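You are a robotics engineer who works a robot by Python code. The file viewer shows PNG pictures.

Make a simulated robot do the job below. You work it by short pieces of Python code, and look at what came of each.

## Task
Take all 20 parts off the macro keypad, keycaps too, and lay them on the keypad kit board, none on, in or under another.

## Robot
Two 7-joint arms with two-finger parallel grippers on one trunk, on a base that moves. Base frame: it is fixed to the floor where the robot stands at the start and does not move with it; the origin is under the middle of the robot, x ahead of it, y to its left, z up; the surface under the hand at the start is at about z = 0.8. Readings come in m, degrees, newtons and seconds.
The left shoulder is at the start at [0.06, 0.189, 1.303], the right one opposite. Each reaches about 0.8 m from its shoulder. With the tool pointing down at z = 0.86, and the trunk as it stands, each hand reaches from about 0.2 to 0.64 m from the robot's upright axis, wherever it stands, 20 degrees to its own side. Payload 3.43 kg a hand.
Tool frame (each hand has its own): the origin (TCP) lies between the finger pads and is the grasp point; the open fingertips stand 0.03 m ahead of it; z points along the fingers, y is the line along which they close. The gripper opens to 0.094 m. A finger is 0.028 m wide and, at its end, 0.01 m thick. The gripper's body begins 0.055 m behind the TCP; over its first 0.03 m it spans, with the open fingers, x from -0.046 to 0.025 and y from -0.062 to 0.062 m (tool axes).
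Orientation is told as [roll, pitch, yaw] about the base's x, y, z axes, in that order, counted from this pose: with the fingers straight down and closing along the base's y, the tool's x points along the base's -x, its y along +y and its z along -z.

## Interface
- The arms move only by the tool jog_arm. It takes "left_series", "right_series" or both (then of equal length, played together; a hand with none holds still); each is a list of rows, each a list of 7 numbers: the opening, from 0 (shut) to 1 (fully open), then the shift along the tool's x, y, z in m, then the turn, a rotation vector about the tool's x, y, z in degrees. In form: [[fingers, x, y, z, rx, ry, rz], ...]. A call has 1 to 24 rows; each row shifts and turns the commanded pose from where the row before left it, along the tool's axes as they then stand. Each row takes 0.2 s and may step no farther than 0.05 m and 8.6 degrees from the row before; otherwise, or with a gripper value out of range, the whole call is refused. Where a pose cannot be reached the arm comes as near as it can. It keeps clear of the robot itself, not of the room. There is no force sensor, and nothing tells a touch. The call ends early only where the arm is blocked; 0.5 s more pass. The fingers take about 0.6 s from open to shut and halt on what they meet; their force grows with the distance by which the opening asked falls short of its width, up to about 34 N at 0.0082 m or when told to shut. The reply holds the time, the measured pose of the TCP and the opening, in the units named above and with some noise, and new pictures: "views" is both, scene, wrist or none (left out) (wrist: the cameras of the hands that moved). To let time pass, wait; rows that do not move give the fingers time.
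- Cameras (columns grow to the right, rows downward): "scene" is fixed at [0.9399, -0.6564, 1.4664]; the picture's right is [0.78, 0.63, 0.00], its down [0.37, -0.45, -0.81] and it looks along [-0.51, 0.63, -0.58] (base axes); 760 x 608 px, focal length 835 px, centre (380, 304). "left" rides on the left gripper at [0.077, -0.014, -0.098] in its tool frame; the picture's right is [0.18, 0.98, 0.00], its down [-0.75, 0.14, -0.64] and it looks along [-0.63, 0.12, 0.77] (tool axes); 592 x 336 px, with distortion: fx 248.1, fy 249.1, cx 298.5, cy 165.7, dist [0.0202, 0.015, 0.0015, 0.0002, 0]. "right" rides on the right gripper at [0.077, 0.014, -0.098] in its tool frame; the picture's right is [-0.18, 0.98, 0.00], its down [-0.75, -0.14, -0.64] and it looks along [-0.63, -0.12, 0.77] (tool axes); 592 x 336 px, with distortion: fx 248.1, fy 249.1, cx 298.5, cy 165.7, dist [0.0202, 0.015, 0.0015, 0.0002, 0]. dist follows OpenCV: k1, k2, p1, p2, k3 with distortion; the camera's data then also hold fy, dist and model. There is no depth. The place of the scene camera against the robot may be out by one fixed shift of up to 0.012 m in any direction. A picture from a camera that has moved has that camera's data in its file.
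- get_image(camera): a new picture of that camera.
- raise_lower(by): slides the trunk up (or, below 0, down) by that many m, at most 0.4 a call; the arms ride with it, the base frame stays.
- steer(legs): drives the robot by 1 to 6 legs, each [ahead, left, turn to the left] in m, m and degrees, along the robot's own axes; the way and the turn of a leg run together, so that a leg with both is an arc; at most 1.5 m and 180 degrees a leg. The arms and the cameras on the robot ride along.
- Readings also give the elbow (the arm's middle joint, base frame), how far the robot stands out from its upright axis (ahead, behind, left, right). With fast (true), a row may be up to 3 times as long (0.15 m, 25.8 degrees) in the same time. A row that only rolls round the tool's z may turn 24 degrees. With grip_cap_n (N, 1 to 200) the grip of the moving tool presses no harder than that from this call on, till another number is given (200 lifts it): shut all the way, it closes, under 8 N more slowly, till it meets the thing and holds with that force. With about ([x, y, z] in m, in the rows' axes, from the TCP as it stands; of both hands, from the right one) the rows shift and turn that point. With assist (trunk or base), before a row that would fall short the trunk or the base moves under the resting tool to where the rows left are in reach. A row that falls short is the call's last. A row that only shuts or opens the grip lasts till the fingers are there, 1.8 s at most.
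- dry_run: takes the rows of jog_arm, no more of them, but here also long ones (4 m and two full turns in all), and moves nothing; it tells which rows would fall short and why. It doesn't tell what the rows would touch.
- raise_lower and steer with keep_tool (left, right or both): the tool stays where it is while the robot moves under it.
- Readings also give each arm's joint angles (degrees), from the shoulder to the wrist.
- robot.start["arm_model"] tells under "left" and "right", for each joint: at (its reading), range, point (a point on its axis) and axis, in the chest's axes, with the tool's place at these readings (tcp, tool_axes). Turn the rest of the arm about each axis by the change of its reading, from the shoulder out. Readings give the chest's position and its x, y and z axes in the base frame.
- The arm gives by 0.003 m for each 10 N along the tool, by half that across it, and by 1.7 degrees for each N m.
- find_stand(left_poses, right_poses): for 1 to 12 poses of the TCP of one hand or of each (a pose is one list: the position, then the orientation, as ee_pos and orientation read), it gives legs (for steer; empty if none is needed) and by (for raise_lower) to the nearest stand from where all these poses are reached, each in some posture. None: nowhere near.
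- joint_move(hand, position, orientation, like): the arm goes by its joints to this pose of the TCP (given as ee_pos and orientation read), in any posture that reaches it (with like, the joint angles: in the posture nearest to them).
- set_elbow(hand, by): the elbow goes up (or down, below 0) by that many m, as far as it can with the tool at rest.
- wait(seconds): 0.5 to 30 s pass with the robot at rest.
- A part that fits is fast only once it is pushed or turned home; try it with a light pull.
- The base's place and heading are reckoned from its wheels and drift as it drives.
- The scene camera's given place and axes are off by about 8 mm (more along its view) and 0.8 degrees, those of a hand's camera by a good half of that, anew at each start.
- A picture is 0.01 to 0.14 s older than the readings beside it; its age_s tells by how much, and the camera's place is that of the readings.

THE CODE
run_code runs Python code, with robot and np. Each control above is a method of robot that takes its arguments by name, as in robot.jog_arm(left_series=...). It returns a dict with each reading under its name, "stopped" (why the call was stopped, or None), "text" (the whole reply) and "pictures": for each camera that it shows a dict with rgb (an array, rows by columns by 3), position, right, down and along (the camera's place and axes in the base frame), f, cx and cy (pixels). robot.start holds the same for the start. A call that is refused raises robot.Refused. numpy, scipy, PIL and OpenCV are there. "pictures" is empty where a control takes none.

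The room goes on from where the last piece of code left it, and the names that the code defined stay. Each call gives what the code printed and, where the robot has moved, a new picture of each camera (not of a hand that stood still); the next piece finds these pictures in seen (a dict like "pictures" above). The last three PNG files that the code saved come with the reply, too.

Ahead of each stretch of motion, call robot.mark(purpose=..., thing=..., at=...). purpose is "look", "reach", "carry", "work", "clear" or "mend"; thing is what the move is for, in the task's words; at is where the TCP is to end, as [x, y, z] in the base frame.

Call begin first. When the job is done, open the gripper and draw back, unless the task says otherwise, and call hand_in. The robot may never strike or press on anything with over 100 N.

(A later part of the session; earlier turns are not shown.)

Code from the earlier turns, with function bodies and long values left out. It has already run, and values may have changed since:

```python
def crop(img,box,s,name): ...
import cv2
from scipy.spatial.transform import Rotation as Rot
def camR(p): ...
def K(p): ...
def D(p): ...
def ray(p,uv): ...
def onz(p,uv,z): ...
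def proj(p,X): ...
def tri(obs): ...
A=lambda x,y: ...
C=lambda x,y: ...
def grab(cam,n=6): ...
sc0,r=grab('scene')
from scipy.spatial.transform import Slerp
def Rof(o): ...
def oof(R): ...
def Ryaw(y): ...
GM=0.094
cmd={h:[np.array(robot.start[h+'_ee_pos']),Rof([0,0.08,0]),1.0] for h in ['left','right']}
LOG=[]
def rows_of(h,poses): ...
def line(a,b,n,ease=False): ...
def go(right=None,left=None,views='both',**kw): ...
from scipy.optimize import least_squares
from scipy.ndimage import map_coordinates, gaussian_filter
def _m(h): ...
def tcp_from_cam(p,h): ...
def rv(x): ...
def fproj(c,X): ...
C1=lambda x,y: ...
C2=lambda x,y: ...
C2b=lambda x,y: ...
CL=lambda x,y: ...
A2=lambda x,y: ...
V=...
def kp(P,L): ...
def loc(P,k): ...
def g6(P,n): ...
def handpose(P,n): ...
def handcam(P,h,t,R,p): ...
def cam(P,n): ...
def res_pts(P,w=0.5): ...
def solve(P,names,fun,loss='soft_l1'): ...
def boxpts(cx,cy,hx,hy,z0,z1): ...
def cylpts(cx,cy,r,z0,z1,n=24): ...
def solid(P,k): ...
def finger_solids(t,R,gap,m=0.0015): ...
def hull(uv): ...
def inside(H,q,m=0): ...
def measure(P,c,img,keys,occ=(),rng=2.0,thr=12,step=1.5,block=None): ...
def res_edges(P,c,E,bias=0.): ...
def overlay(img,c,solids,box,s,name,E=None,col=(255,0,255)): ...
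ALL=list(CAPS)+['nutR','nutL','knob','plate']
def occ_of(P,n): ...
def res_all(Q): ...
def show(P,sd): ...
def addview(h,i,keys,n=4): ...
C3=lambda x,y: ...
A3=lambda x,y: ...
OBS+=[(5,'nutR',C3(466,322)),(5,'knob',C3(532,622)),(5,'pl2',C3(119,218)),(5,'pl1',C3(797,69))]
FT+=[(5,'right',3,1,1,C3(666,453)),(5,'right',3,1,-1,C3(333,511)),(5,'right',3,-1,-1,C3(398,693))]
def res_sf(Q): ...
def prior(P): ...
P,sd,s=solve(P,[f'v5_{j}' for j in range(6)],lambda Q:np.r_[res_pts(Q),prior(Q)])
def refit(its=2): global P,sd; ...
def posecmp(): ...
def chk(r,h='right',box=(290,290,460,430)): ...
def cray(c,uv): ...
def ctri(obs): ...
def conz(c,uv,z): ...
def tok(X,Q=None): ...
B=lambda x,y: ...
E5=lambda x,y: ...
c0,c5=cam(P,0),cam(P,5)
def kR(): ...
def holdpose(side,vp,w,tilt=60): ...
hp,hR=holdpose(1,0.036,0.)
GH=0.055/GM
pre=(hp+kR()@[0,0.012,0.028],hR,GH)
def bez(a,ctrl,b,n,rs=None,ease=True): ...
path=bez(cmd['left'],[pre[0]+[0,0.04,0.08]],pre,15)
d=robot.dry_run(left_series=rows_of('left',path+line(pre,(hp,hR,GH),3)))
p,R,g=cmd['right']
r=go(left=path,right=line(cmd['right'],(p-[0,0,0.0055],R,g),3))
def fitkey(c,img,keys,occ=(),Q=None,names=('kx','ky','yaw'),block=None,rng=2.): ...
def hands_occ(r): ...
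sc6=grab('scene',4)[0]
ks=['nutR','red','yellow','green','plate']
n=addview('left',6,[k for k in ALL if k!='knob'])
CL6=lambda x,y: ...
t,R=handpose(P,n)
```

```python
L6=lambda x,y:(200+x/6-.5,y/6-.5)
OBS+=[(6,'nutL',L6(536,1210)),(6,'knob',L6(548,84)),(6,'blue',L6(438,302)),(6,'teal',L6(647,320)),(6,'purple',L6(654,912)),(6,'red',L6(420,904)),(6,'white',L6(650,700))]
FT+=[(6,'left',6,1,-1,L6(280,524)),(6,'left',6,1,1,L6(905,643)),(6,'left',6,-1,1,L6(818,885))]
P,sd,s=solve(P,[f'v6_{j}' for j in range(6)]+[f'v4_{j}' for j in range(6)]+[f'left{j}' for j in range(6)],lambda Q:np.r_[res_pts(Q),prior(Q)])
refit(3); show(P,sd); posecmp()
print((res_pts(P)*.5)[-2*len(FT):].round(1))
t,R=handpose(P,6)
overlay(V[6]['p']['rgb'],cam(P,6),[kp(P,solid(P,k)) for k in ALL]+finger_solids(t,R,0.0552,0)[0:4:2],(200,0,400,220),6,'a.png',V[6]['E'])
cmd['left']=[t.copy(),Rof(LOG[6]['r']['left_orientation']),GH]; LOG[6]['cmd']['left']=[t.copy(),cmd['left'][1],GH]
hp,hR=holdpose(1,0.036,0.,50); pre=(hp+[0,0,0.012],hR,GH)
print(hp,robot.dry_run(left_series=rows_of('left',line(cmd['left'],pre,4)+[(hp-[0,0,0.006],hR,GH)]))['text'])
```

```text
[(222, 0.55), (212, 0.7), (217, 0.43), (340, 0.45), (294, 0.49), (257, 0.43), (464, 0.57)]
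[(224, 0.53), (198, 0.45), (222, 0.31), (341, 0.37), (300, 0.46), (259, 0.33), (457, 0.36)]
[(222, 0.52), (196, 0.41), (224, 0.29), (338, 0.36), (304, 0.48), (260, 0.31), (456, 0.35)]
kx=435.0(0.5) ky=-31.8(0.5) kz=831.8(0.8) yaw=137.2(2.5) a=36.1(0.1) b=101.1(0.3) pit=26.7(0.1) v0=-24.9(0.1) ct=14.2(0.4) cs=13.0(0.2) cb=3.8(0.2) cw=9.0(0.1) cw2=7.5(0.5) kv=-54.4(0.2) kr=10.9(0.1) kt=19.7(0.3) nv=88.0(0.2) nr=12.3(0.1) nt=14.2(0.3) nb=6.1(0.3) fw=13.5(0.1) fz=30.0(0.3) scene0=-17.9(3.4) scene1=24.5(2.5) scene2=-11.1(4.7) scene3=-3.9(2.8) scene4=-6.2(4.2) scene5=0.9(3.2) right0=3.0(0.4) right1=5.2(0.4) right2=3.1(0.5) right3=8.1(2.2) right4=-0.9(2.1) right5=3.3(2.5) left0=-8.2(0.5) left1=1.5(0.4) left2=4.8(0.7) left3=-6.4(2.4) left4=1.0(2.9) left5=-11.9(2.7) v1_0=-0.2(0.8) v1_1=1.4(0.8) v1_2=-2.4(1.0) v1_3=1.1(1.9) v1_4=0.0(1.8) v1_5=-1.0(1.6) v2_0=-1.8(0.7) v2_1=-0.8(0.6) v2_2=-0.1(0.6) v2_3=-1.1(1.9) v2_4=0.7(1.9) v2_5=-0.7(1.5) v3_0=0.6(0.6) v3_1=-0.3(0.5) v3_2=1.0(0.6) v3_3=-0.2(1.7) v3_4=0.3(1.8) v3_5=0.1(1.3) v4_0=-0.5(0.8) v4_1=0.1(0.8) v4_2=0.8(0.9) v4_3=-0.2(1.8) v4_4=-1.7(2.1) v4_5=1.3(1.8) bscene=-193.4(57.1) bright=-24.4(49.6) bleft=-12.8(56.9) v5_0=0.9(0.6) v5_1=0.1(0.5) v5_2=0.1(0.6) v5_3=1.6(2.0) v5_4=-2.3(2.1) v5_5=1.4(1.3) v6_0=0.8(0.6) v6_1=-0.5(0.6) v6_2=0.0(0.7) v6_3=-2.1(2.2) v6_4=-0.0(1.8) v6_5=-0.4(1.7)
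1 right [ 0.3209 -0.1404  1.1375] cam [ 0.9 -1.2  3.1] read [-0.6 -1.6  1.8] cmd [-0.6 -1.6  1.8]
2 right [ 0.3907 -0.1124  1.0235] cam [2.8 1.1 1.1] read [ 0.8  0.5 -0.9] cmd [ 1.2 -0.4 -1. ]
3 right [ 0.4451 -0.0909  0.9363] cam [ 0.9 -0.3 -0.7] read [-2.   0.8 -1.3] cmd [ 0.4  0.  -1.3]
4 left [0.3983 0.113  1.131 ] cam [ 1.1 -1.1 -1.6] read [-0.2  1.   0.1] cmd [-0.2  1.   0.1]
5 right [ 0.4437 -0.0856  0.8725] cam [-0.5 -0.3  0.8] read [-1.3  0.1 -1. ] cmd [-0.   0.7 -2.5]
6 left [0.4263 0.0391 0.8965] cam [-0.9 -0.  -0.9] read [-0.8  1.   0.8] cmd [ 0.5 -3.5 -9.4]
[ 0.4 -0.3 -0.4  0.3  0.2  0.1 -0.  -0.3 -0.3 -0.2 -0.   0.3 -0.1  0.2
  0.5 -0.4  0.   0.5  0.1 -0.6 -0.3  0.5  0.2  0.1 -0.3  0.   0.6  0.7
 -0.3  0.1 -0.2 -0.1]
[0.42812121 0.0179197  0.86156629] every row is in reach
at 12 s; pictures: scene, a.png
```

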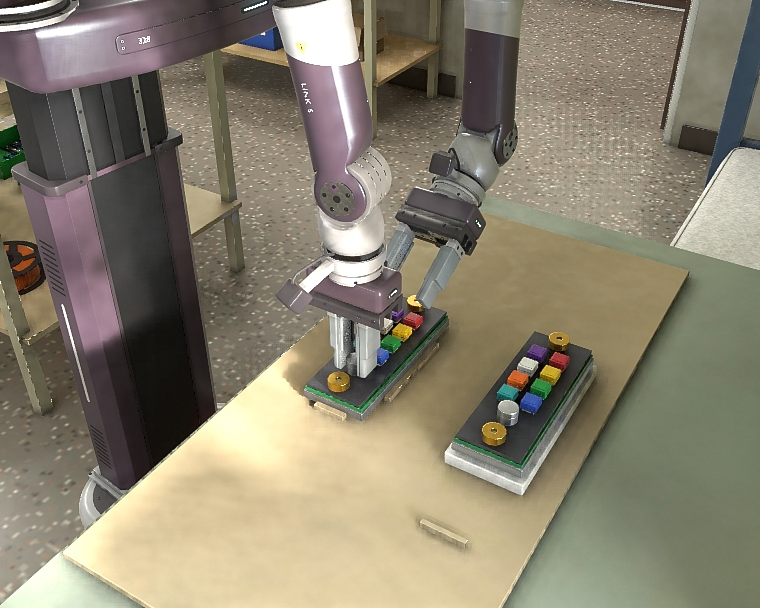

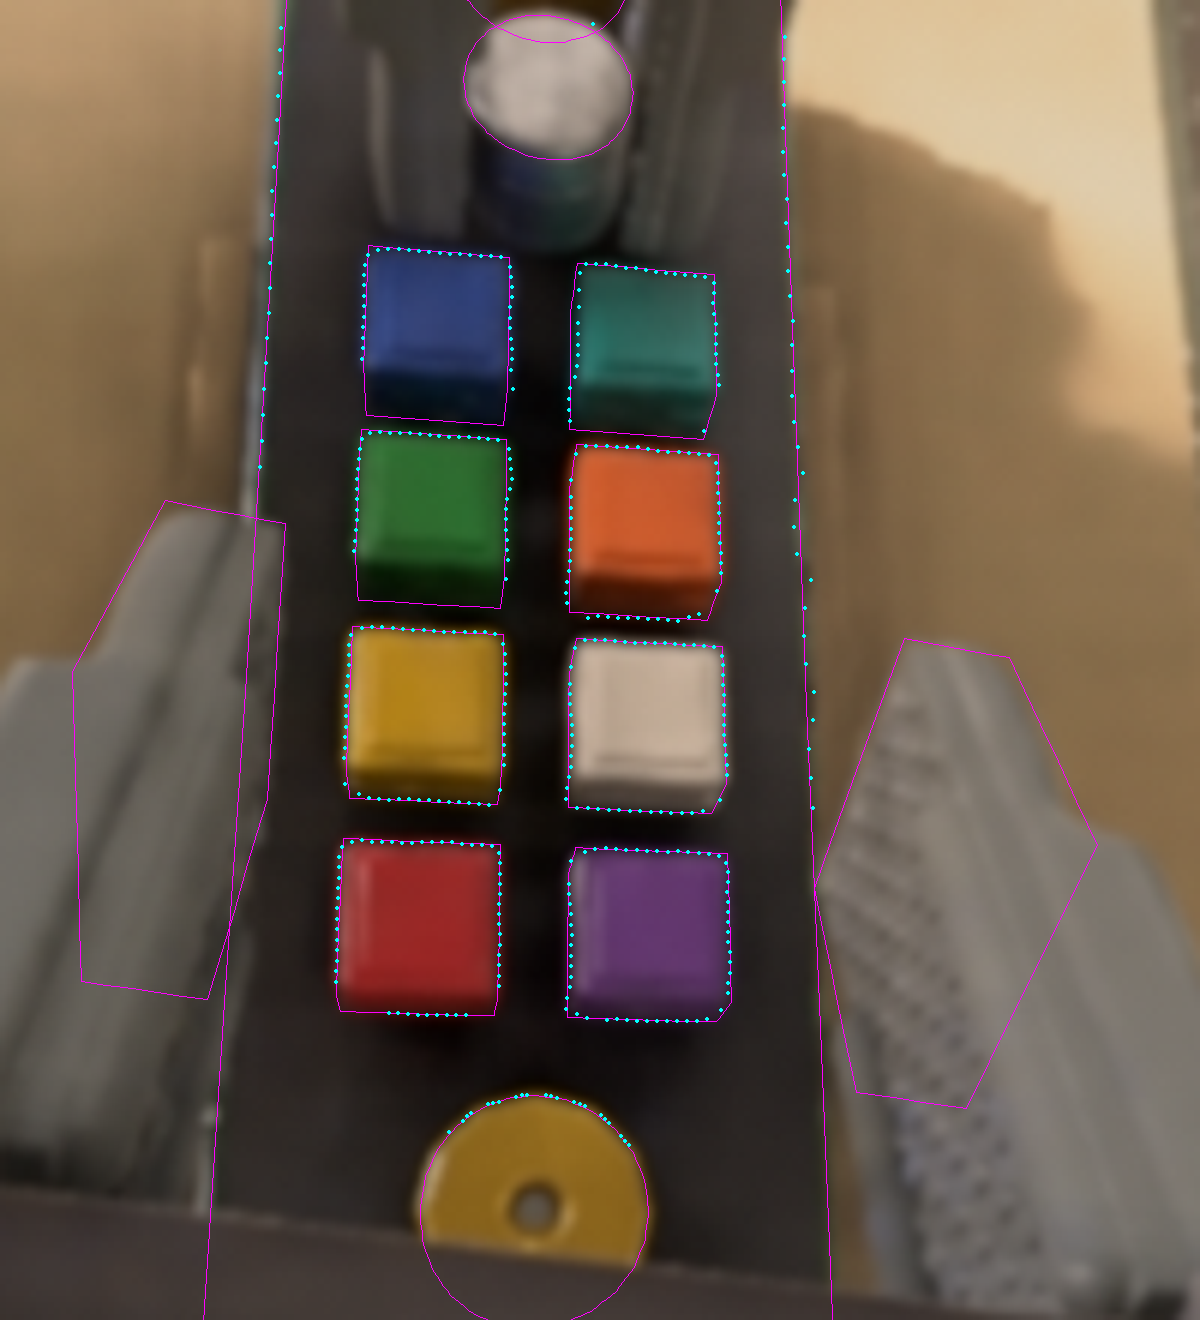

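```python
def locate(h,r,keys,block=None,n=1,occ_other=True,draw=None,rng=3.):
    "hand pose against the keypad model from the hand camera"
    p=r['pictures'][h] if n==1 else grab(h,n)[0]
    t0=(np.array(r[h+'_ee_pos'])+tcp_from_cam(p,h)[0])/2; R0=tcp_from_cam(p,h)[1]
    o='left' if h=='right' else 'right'; x=np.zeros(6)
    pose=lambda x:(t0+x[:3],rv(x[3:])@R0)
    for it in range(4):
        occ=finger_solids(*pose(x),r[h+'_finger_gap'])
        c=handcam(P,h,*pose(x),p)
        if occ_other:
            for S in finger_solids(np.array(r[o+'_ee_pos']),Rof(r[o+'_orientation']),r[o+'_finger_gap'],0.003):
                Z=(S-c['position'])@c['R'].T
                if (Z[:,2]>0.03).all() and (np.abs(Z[:,:2]/Z[:,2:])<2.2).all(): occ.append(S)
        E=measure(P,c,p['rgb'],keys,occ,rng=[rng,2,1.5,1.5][it],block=block)
        s=least_squares(lambda x:np.r_[res_edges(P,handcam(P,h,*pose(x),p),E)/0.6,x/([.0012]*3+[.002]*3)],x,x_scale=1e-3,loss='soft_l1',f_scale=1.5); x=s.x
    t,R=pose(x); c=handcam(P,h,t,R,p)
    print(h,'edges',len(E),'rms',res_edges(P,c,E).std().round(2),'true-cmd mm (u,v,w)',(kR().T@(t-cmd[h][0])*1e3).round(1),'rot',np.degrees(Rot.from_matrix(R@cmd[h][1].T).as_rotvec()).round(2),'tip',(tok(t+0.03*R[:,2])*1e3).round(1))
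    if draw: overlay(p['rgb'],c,[kp(P,solid(P,k)) for k in keys],(190,0,410,230),5,draw,E)
    return t,R,c
hp,hR=holdpose(1,0.040,0.,50); pre=(hp+[0,0,0.016],hR,GH)
r=go(left=line(cmd['left'],pre,3)+line(pre,(hp-[0,0,0.004],hR,GH),4))
t,R,c=locate('left',r,[k for k in ALL if k!='knob'],ALL,draw='a.png')
print('low corners',[(tok(t+R@[-.0135,s*.0275,.03])*1e3).round(1) for s in(-1,1)])
crop(r['pictures']['scene']['rgb'],(290,180,500,430),5,'b.png')
```

```text
7 left t 14.0 pos [0.4274, 0.0226, 0.8642] err mm [-0.2  0.7  6.6] ori [-0.3, 50.3, 97.8] gap 0.0552
left edges 455 rms 0.34 true-cmd mm (u,v,w) [1.5 0.2 5.9] rot [-0.25 -0.26  0.12] tip [ 1.6 31.3 12.6]
low corners [array([29.1, 40. ,  2.3]), array([-25.9,  39.9,   2.1])]
at 14 s; pictures: scene, left, a.png, b.png
```

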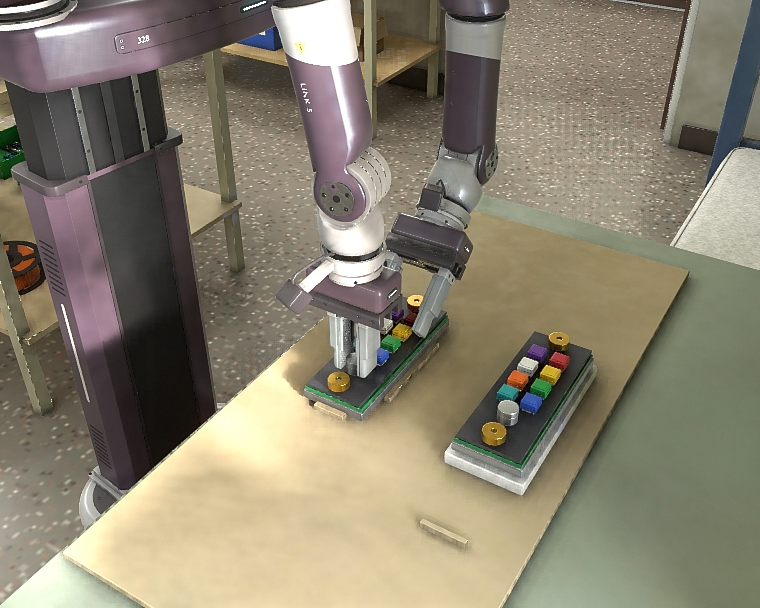

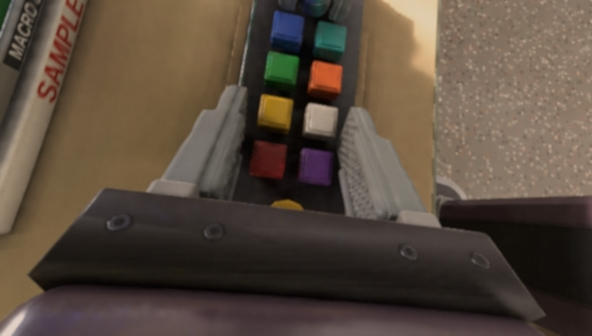

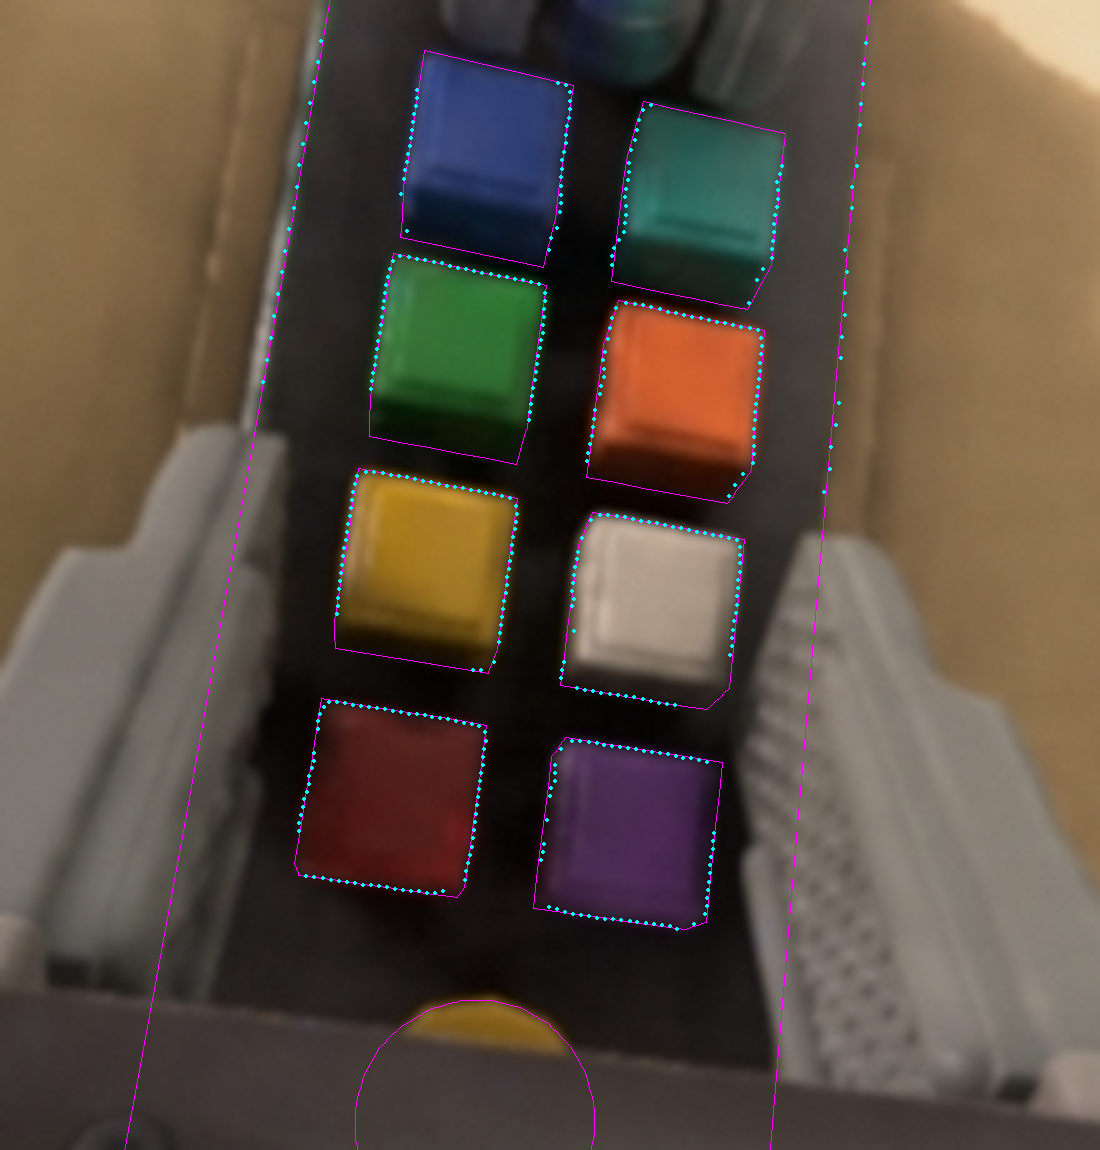

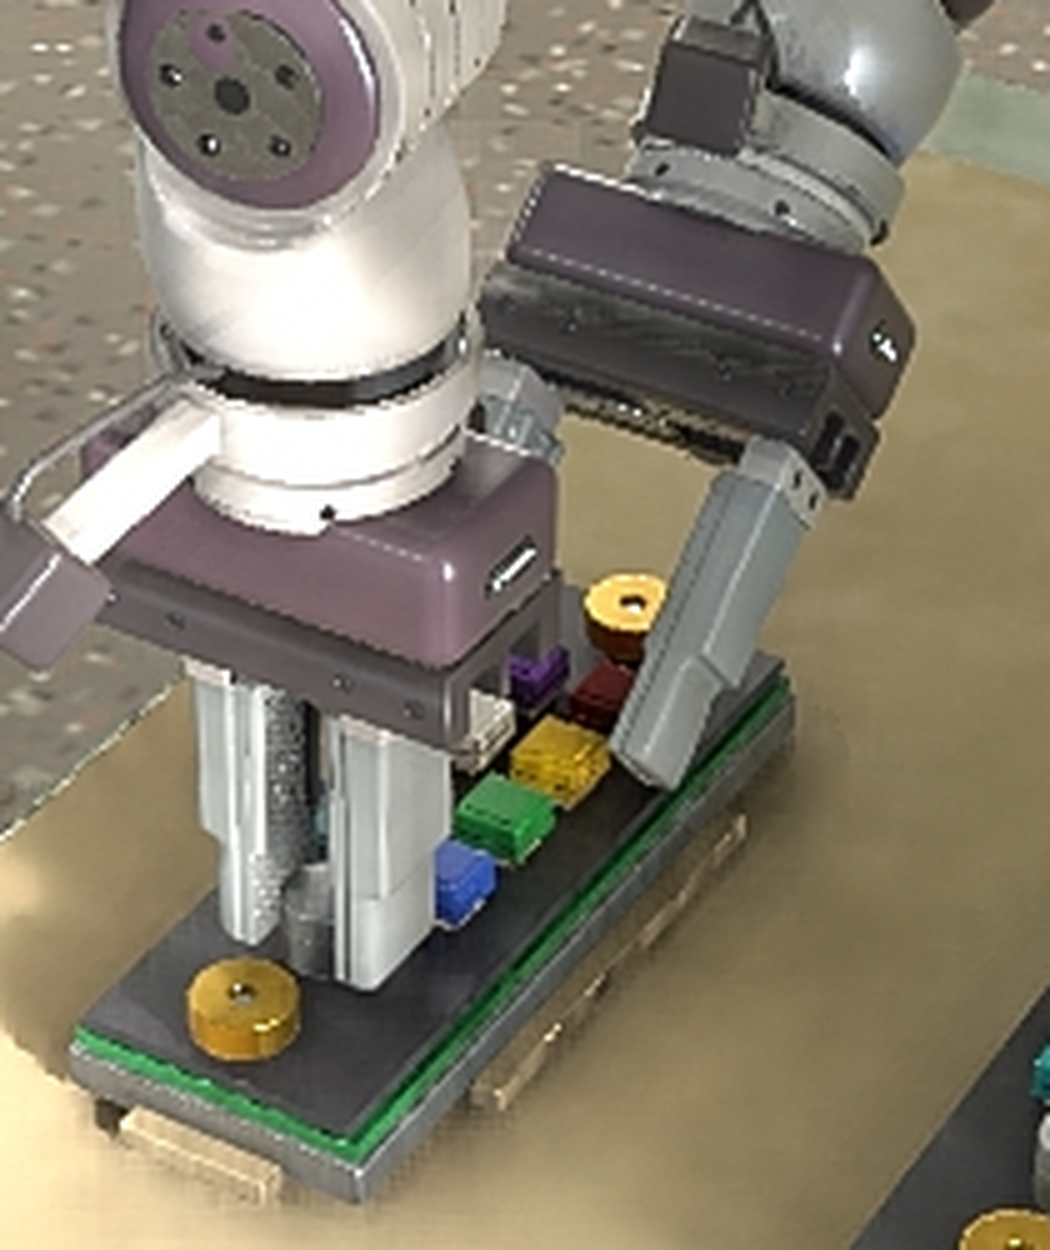

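```python
p,R,g=cmd['right']
robot.mark(purpose='work',thing='knob: pull it off its shaft',at=(p+[0,0,0.02]).tolist())
r=go(right=line(cmd['right'],(p+[0,0,0.016],R,g),5)); print(r['left_ee_pos'])
chk(r)
```

```text
8 right t 15.4 pos [0.4401, -0.0857, 0.8857] err mm [-2.4 -0.7  1.2] ori [0.0, 0.1, 97.8] gap 0.0207
[0.4275, 0.023, 0.8641]
at 15 s; pictures: scene, right, c.png, a.png
```

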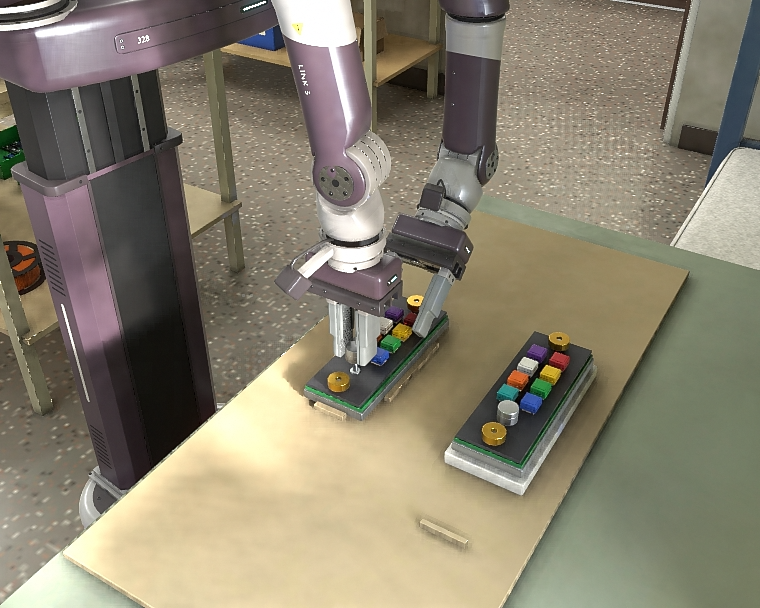

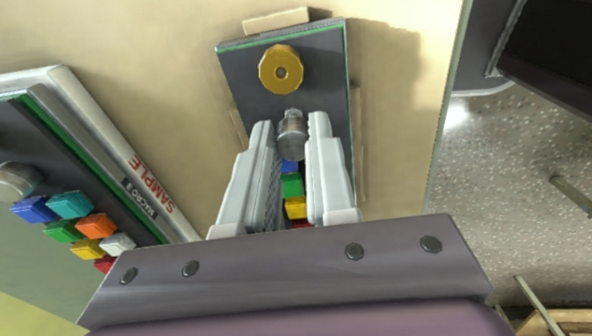

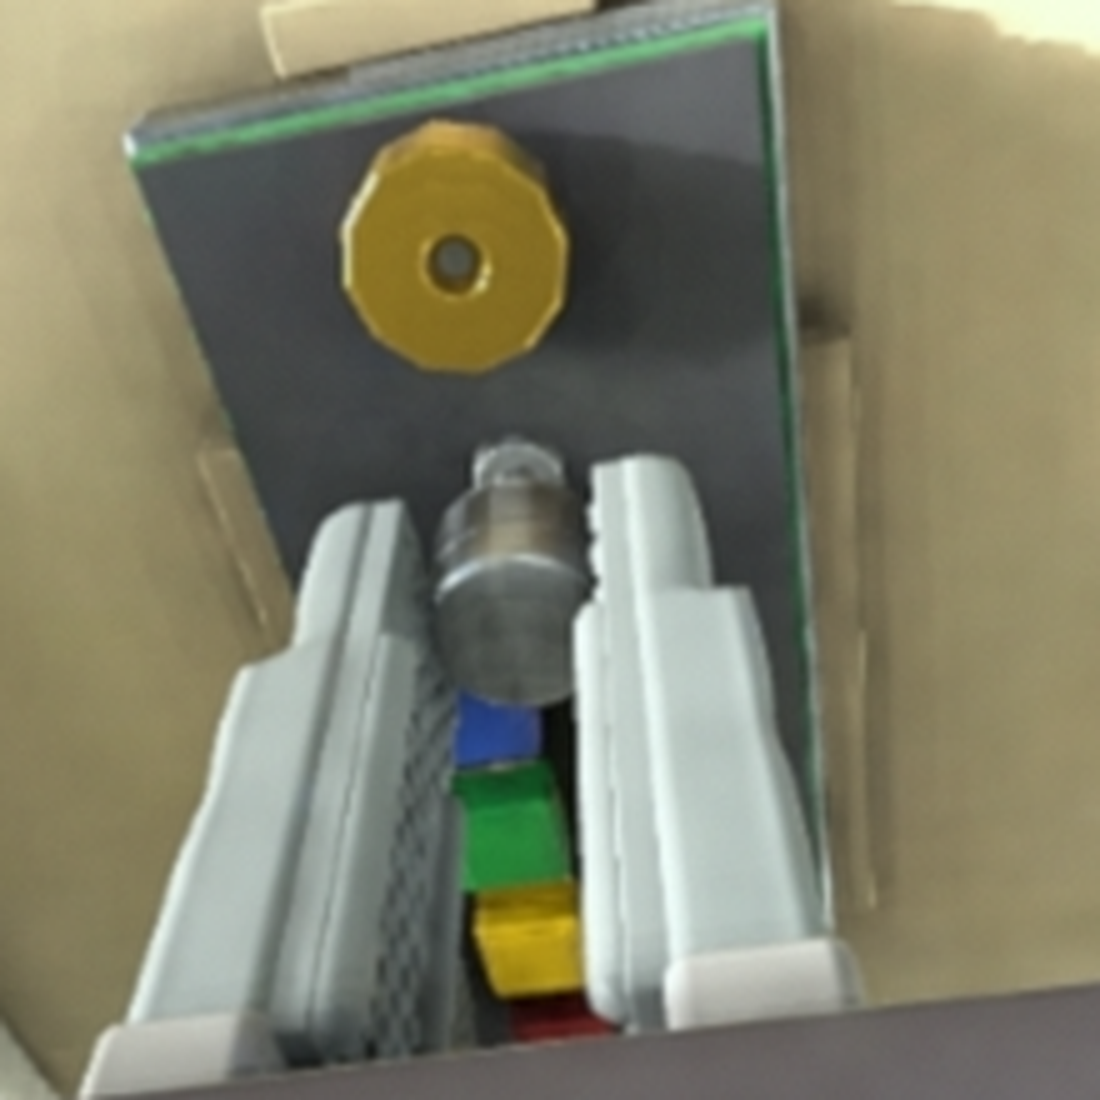

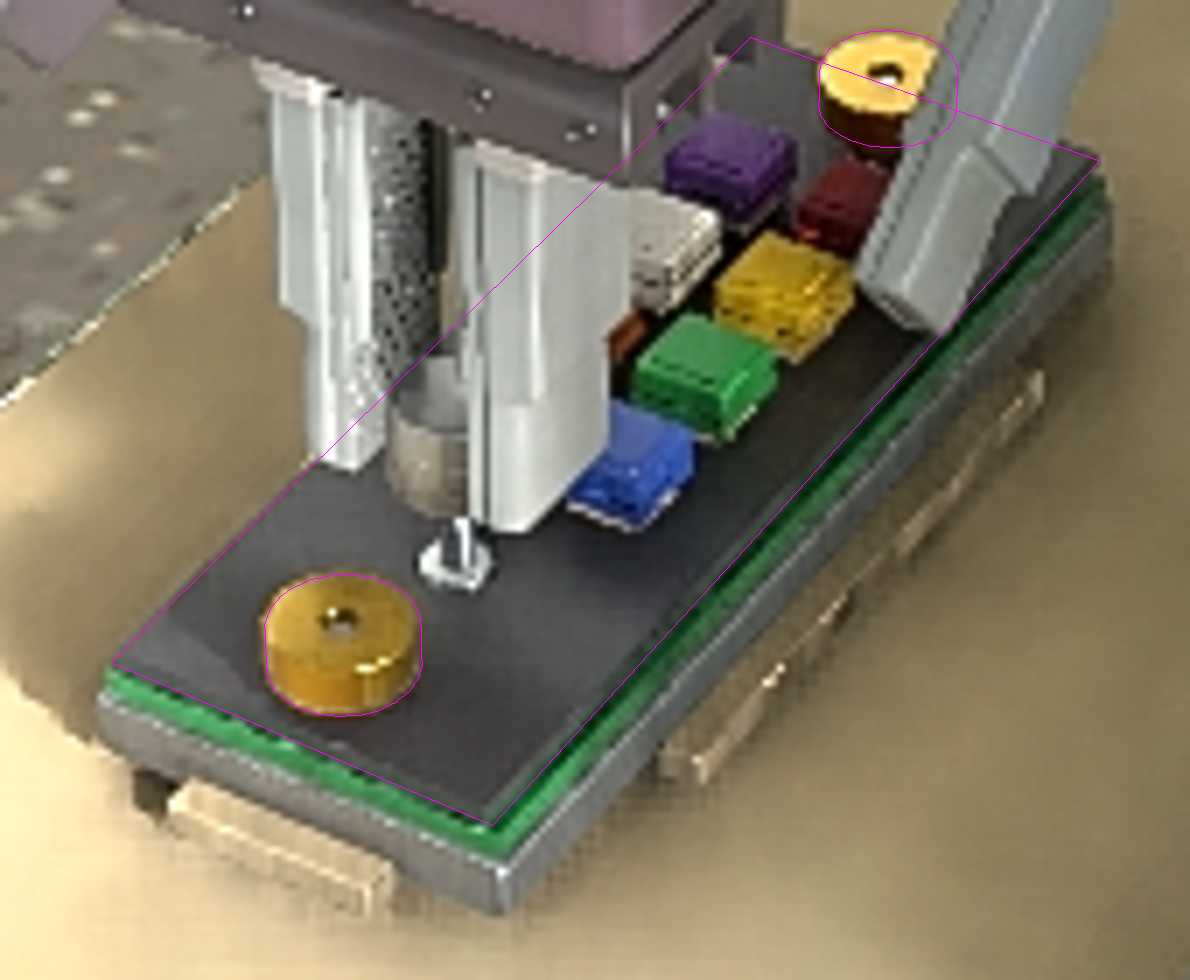

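```python
OFF={'right':np.array([0.0003,0.0003,-0.0018]),'left':np.zeros(3)}   # commanded minus true
WB=-0.020
def tcp_at(h,u,v,wtip,yawk,dx=0.):
    "commanded TCP for fingertips at height wtip, with the keypad-frame point (u,v) at tool x=dx"
    R=Ryaw(np.degrees(P['yaw'])+yawk); return kp(P,[u,v,wtip+0.03])-dx*R[:,0]+OFF[h],R
def carry_path(h,q,R,up=0.03,down=0.07,last=0.008,rs=(0.15,0.85)):
    a=cmd[h]; b=(q+[0,0,last],R,a[2])
    ang=np.degrees(Rot.from_matrix(a[1].T@R).magnitude())
    n=int(max(np.ceil((np.linalg.norm(q-a[0])+0.06)/0.034),np.ceil(ang/8.3/(rs[1]-rs[0]))))
    return bez(a,[a[0]+[0,0,up],q+[0,0,down]],b,n,rs)+line(b,(q,R,a[2]),2)
def check(h,path,**kw):
    t=robot.dry_run(**{h+'_series':rows_of(h,path)})['text']
    if 'every row is in reach' not in t: raise RuntimeError(t)
q,R=tcp_at('right',-0.022,-0.240,WB+0.0055-0.001,90)
path=carry_path('right',q,R); check('right',path)
print(np.array([tok(p[0]-[0,0,.03]) for p in path]).round(3))
robot.mark(purpose='carry',thing='knob to the keypad kit board',at=q.tolist())
r=go(right=path); print(tcp_from_cam(r['pictures']['right'],'right')[0]-q)
crop(r['pictures']['right']['rgb'],(190,20,410,240),5,'c.png')
def scrop(r,X,hw=45,s=10,name='a.png'):
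    uv=fproj(cam(P,0),X)[0].round().astype(int); crop(r['pictures']['scene']['rgb'],(uv[0]-hw,uv[1]-hw,uv[0]+hw,uv[1]+hw),s,name)
scrop(r,q-[0,0,0.03])
crop(grab('left')[0]['rgb'],(200,0,400,130),6,'b.png')
```

```text
[[-0.001 -0.066  0.034]
 [-0.004 -0.09   0.04 ]
 [-0.008 -0.12   0.042]
 [-0.012 -0.154  0.04 ]
 [-0.016 -0.187  0.034]
 [-0.019 -0.216  0.023]
 [-0.021 -0.235  0.007]
 [-0.022 -0.24  -0.009]
 [-0.022 -0.24  -0.013]
 [-0.022 -0.24  -0.017]]
9 right t 17.8 pos [0.4448, -0.2725, 0.8463] err mm [-1.5 -0.3  1.8] ori [0.0, 0.1, 97.8] gap 0.0207
[-0.000414   -0.00160615  0.00348909]
at 18 s; pictures: scene, right, c.png, a.png, b.png
```

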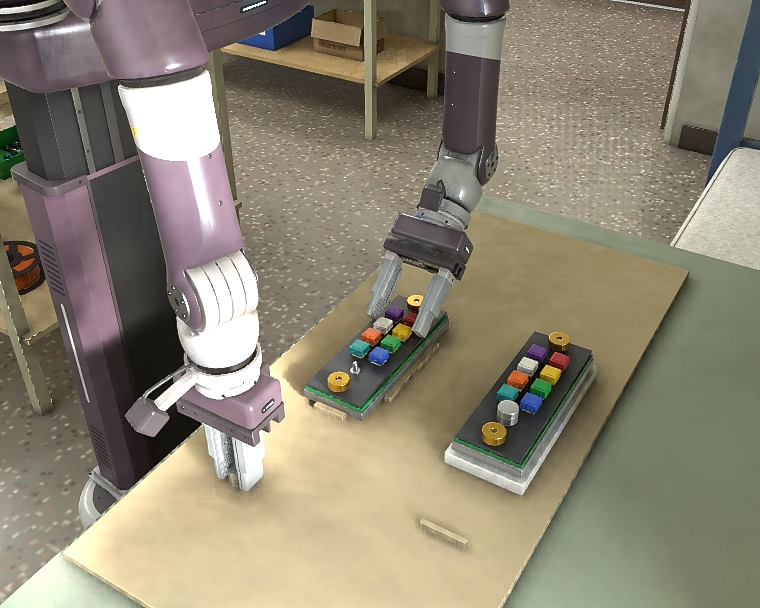

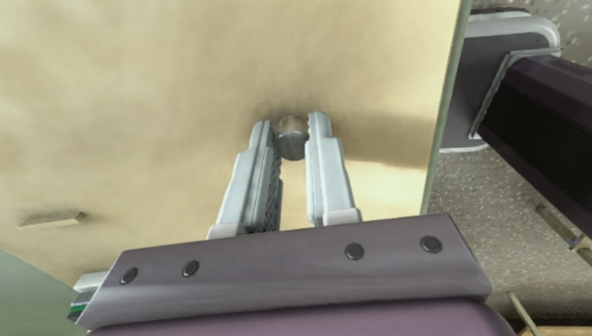

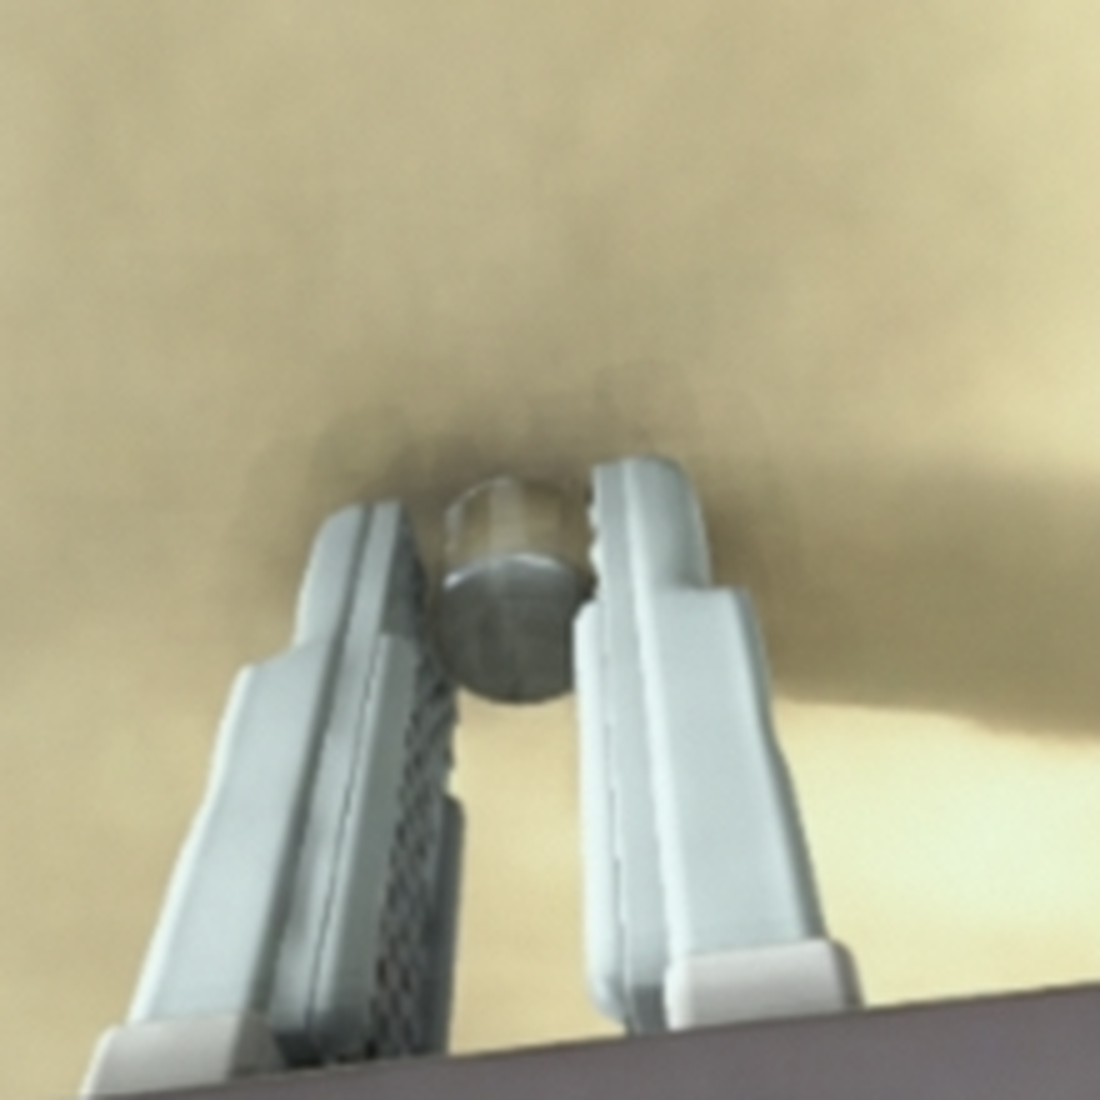

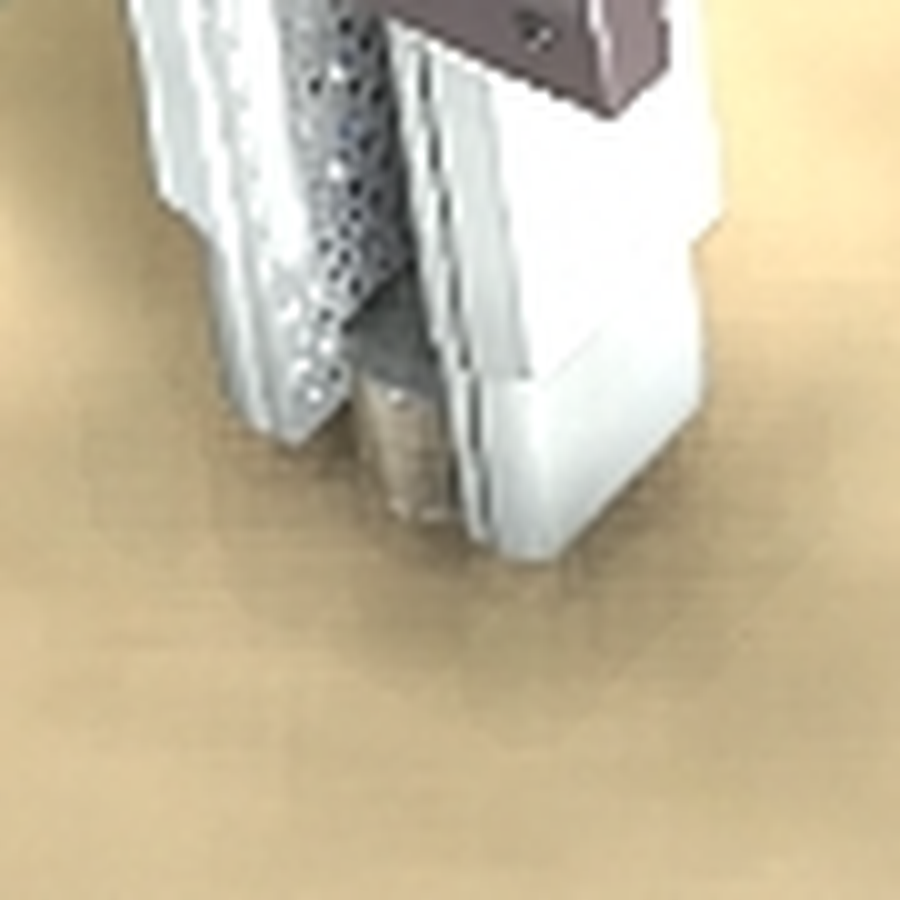

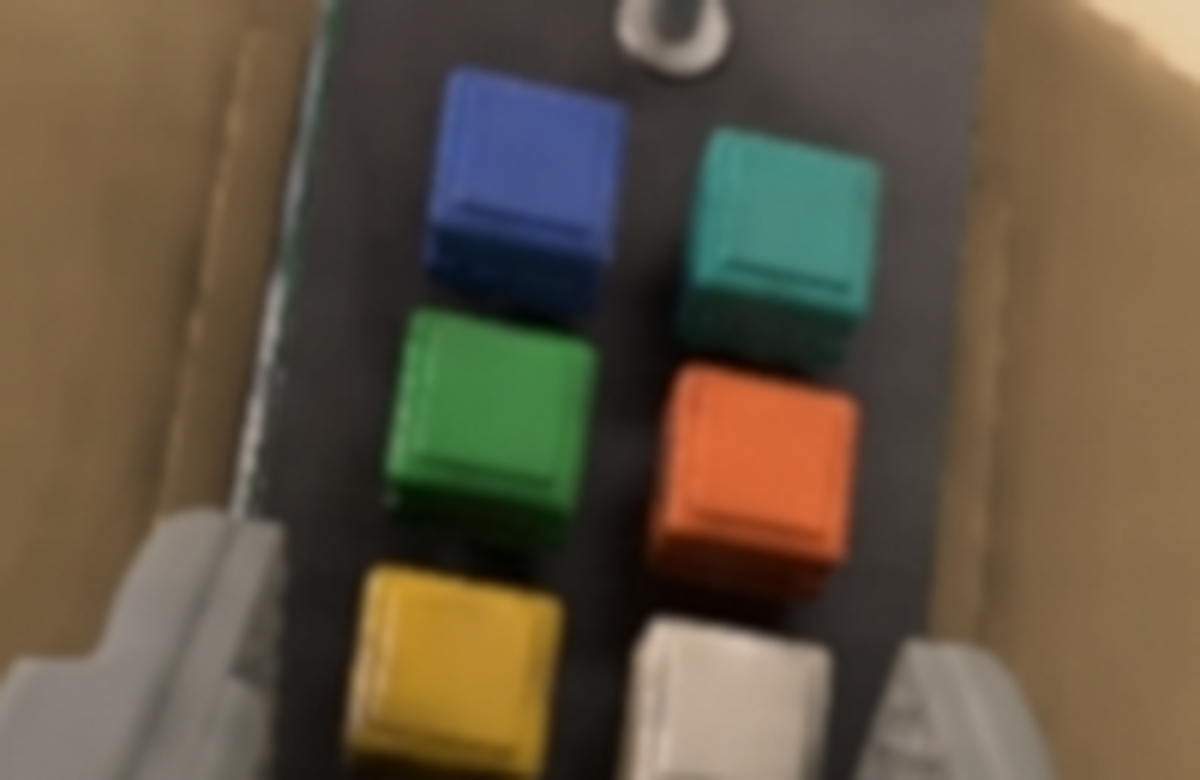

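```python
def camof(r,h):
    p=r['pictures'][h]; t,R=tcp_from_cam(p,h); return handcam(P,h,(t+r[h+'_ee_pos'])/2,R,p)
r9=LOG[9]['r']; c9=camof(r9,'right'); im9=grab('right')[0]['rgb']
def lineedge(c,img,u,w,vs,rng=5):
    out=[];ts=np.arange(-rng,rng+.01,.25)
    for v in vs:
        q=fproj(c,kp(P,[[u,v,w],[u,v+.002,w],[u+.002,v,w]])); e=q[1]-q[0];e/=np.linalg.norm(e);n=np.array([e[1],-e[0]]); n*=np.sign(n@(q[2]-q[0]))
        if not(8<q[0,0]<img.shape[1]-8 and 8<q[0,1]<img.shape[0]-8): continue
        pp=q[0]+ts[:,None]*n
        f=(img[...,0].astype(float)-img[...,1])/(img[...,1]+10.)
        pr=np.mean([map_coordinates(f,[pp[:,1]+d*e[1],pp[:,0]+d*e[0]],order=1) for d in range(-3,4)],0)
        g=pr[6:]-pr[:-6];m=np.argmax(g); out.append(q[0]+n*ts[3:-3][m])
    return out
VW=[('9',c9,im9,np.arange(-.29,-.19,.01)),('5',cam(P,5),V[5]['p']['rgb'],np.arange(-.13,-.05,.01)),('3',cam(P,3),V[3]['p']['rgb'],np.arange(-.14,-.02,.01)),('2',cam(P,2),V[2]['p']['rgb'],np.arange(-.15,.0,.02)),('1',cam(P,1),V[1]['p']['rgb'],np.arange(-.3,-.1,.02)),('6',cam(P,6),V[6]['p']['rgb'],np.arange(-.05,.04,.01)),('sc',cam(P,0),sc0['rgb'],np.arange(-.33,-.1,.02))]
for nm,c,img,vs in VW:
    pts_=lineedge(c,img,-.109,-.022,vs,7)
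    print(nm,[(w,round(1e3*np.median([tok(conz(c,q,P['kz']+w/1e3))[0] for q in pts_]),1)) for w in(-18,-20,-22,-24,-26)])
crop(im9,(0,190,120,250),10,'a.png'); crop(sc0['rgb'],(405,505,485,560),12,'b.png'); crop(im9,(410,0,490,200),6,'c.png')
```

```text
9 [(-18, np.float64(-106.3)), (-20, np.float64(-107.3)), (-22, np.float64(-108.3)), (-24, np.float64(-109.3)), (-26, np.float64(-110.3))]
5 [(-18, np.float64(-105.0)), (-20, np.float64(-106.1)), (-22, np.float64(-107.3)), (-24, np.float64(-108.4)), (-26, np.float64(-109.5))]
3 [(-18, np.float64(-106.7)), (-20, np.float64(-107.6)), (-22, np.float64(-108.4)), (-24, np.float64(-109.2)), (-26, np.float64(-110.0))]
2 [(-18, np.float64(-110.4)), (-20, np.float64(-110.3)), (-22, np.float64(-110.2)), (-24, np.float64(-110.1)), (-26, np.float64(-110.0))]
1 [(-18, np.float64(-112.2)), (-20, np.float64(-111.8)), (-22, np.float64(-111.4)), (-24, np.float64(-110.9)), (-26, np.float64(-110.5))]
6 [(-18, np.float64(-106.0)), (-20, np.float64(-107.3)), (-22, np.float64(-108.5)), (-24, np.float64(-109.7)), (-26, np.float64(-110.9))]
sc [(-18, np.float64(-106.0)), (-20, np.float64(-107.6)), (-22, np.float64(-109.2)), (-24, np.float64(-110.7)), (-26, np.float64(-112.3))]
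at 18 s; pictures: a.png, b.png, c.png
```

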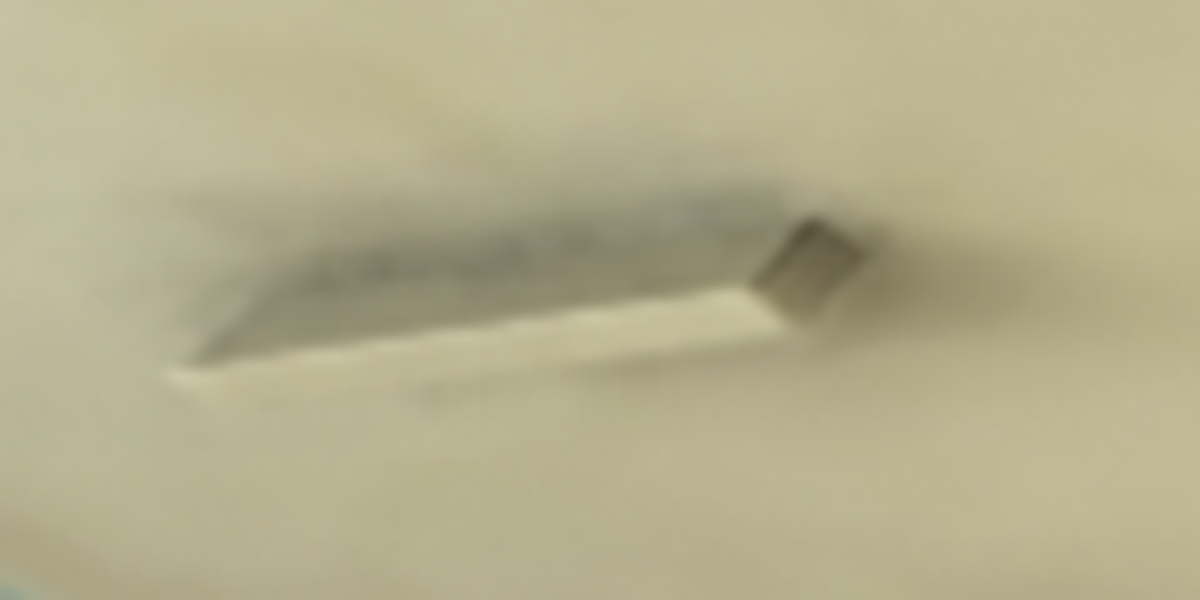

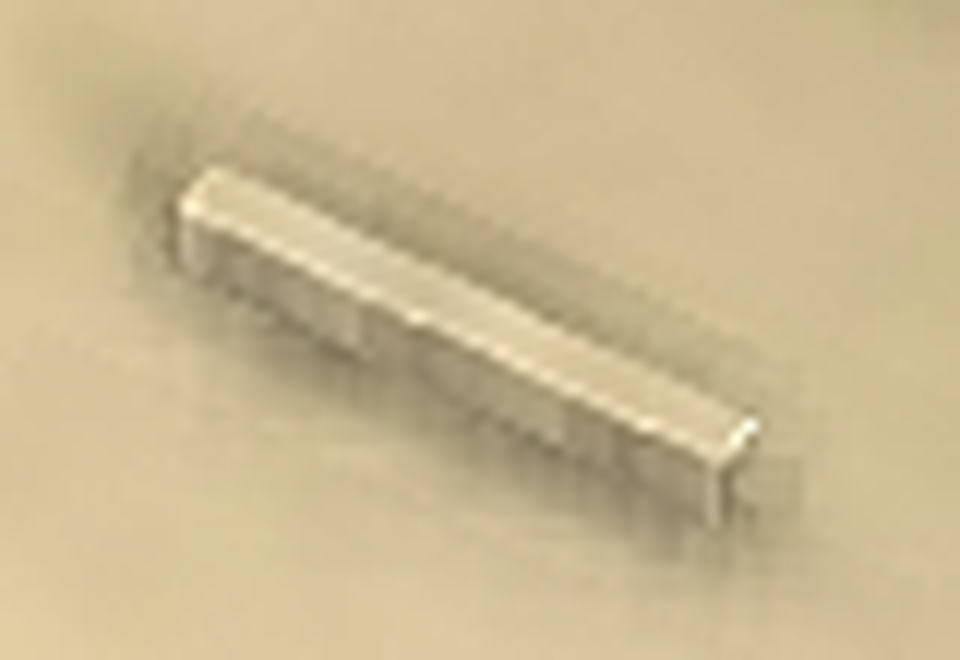

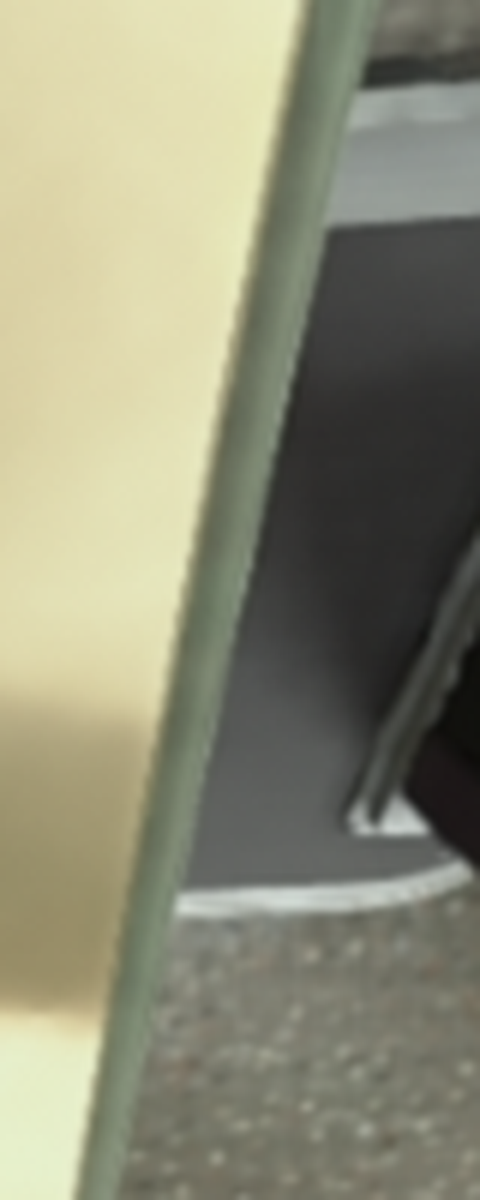

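```python
Bq=lambda x,y:(405+x/12-.5,505+y/12-.5); Aq=lambda x,y:(x/10-.5,190+y/10-.5)
for a,b in[((185,205),(748,287)),((185,265),(815,216)),((718,460),(172,372)),((215,170),(795,330))]:
    X,e=ctri([(cam(P,0),Bq(*a)),(c9,Aq(*b))]); print((tok(X)*1e3).round(1),e)
p,R,g=cmd['right']
r=go(right=line(cmd['right'],(p-[0,0,0.0045],R,g),2)); print(tcp_from_cam(r['pictures']['right'],'right')[0]-cmd['right'][0])
crop(r['pictures']['right']['rgb'],(190,20,410,240),5,'c.png'); scrop(r,p-[0,0,0.03])
```

```text
[ 162.6 -194.7  -14.6] [[-0.6, 1.7], [0.5, 2.1]]
[ 162.7 -194.5  -21.9] [[-0.5, 1.6], [0.5, 1.9]]
[ 210.1 -195.1  -13.9] [[-0.5, 1.6], [0.5, 1.9]]
[ 162.8 -189.8  -14.6] [[-0.4, 1.3], [0.4, 1.5]]
10 right t 18.4 pos [0.444, -0.2739, 0.8427] err mm [-2.3 -1.7  2.7] ori [0.0, 0.1, 97.8] gap 0.0207
[ 5.83650275e-05 -1.51237803e-03  4.00351516e-03]
at 18 s; pictures: scene, right, c.png, a.png
```

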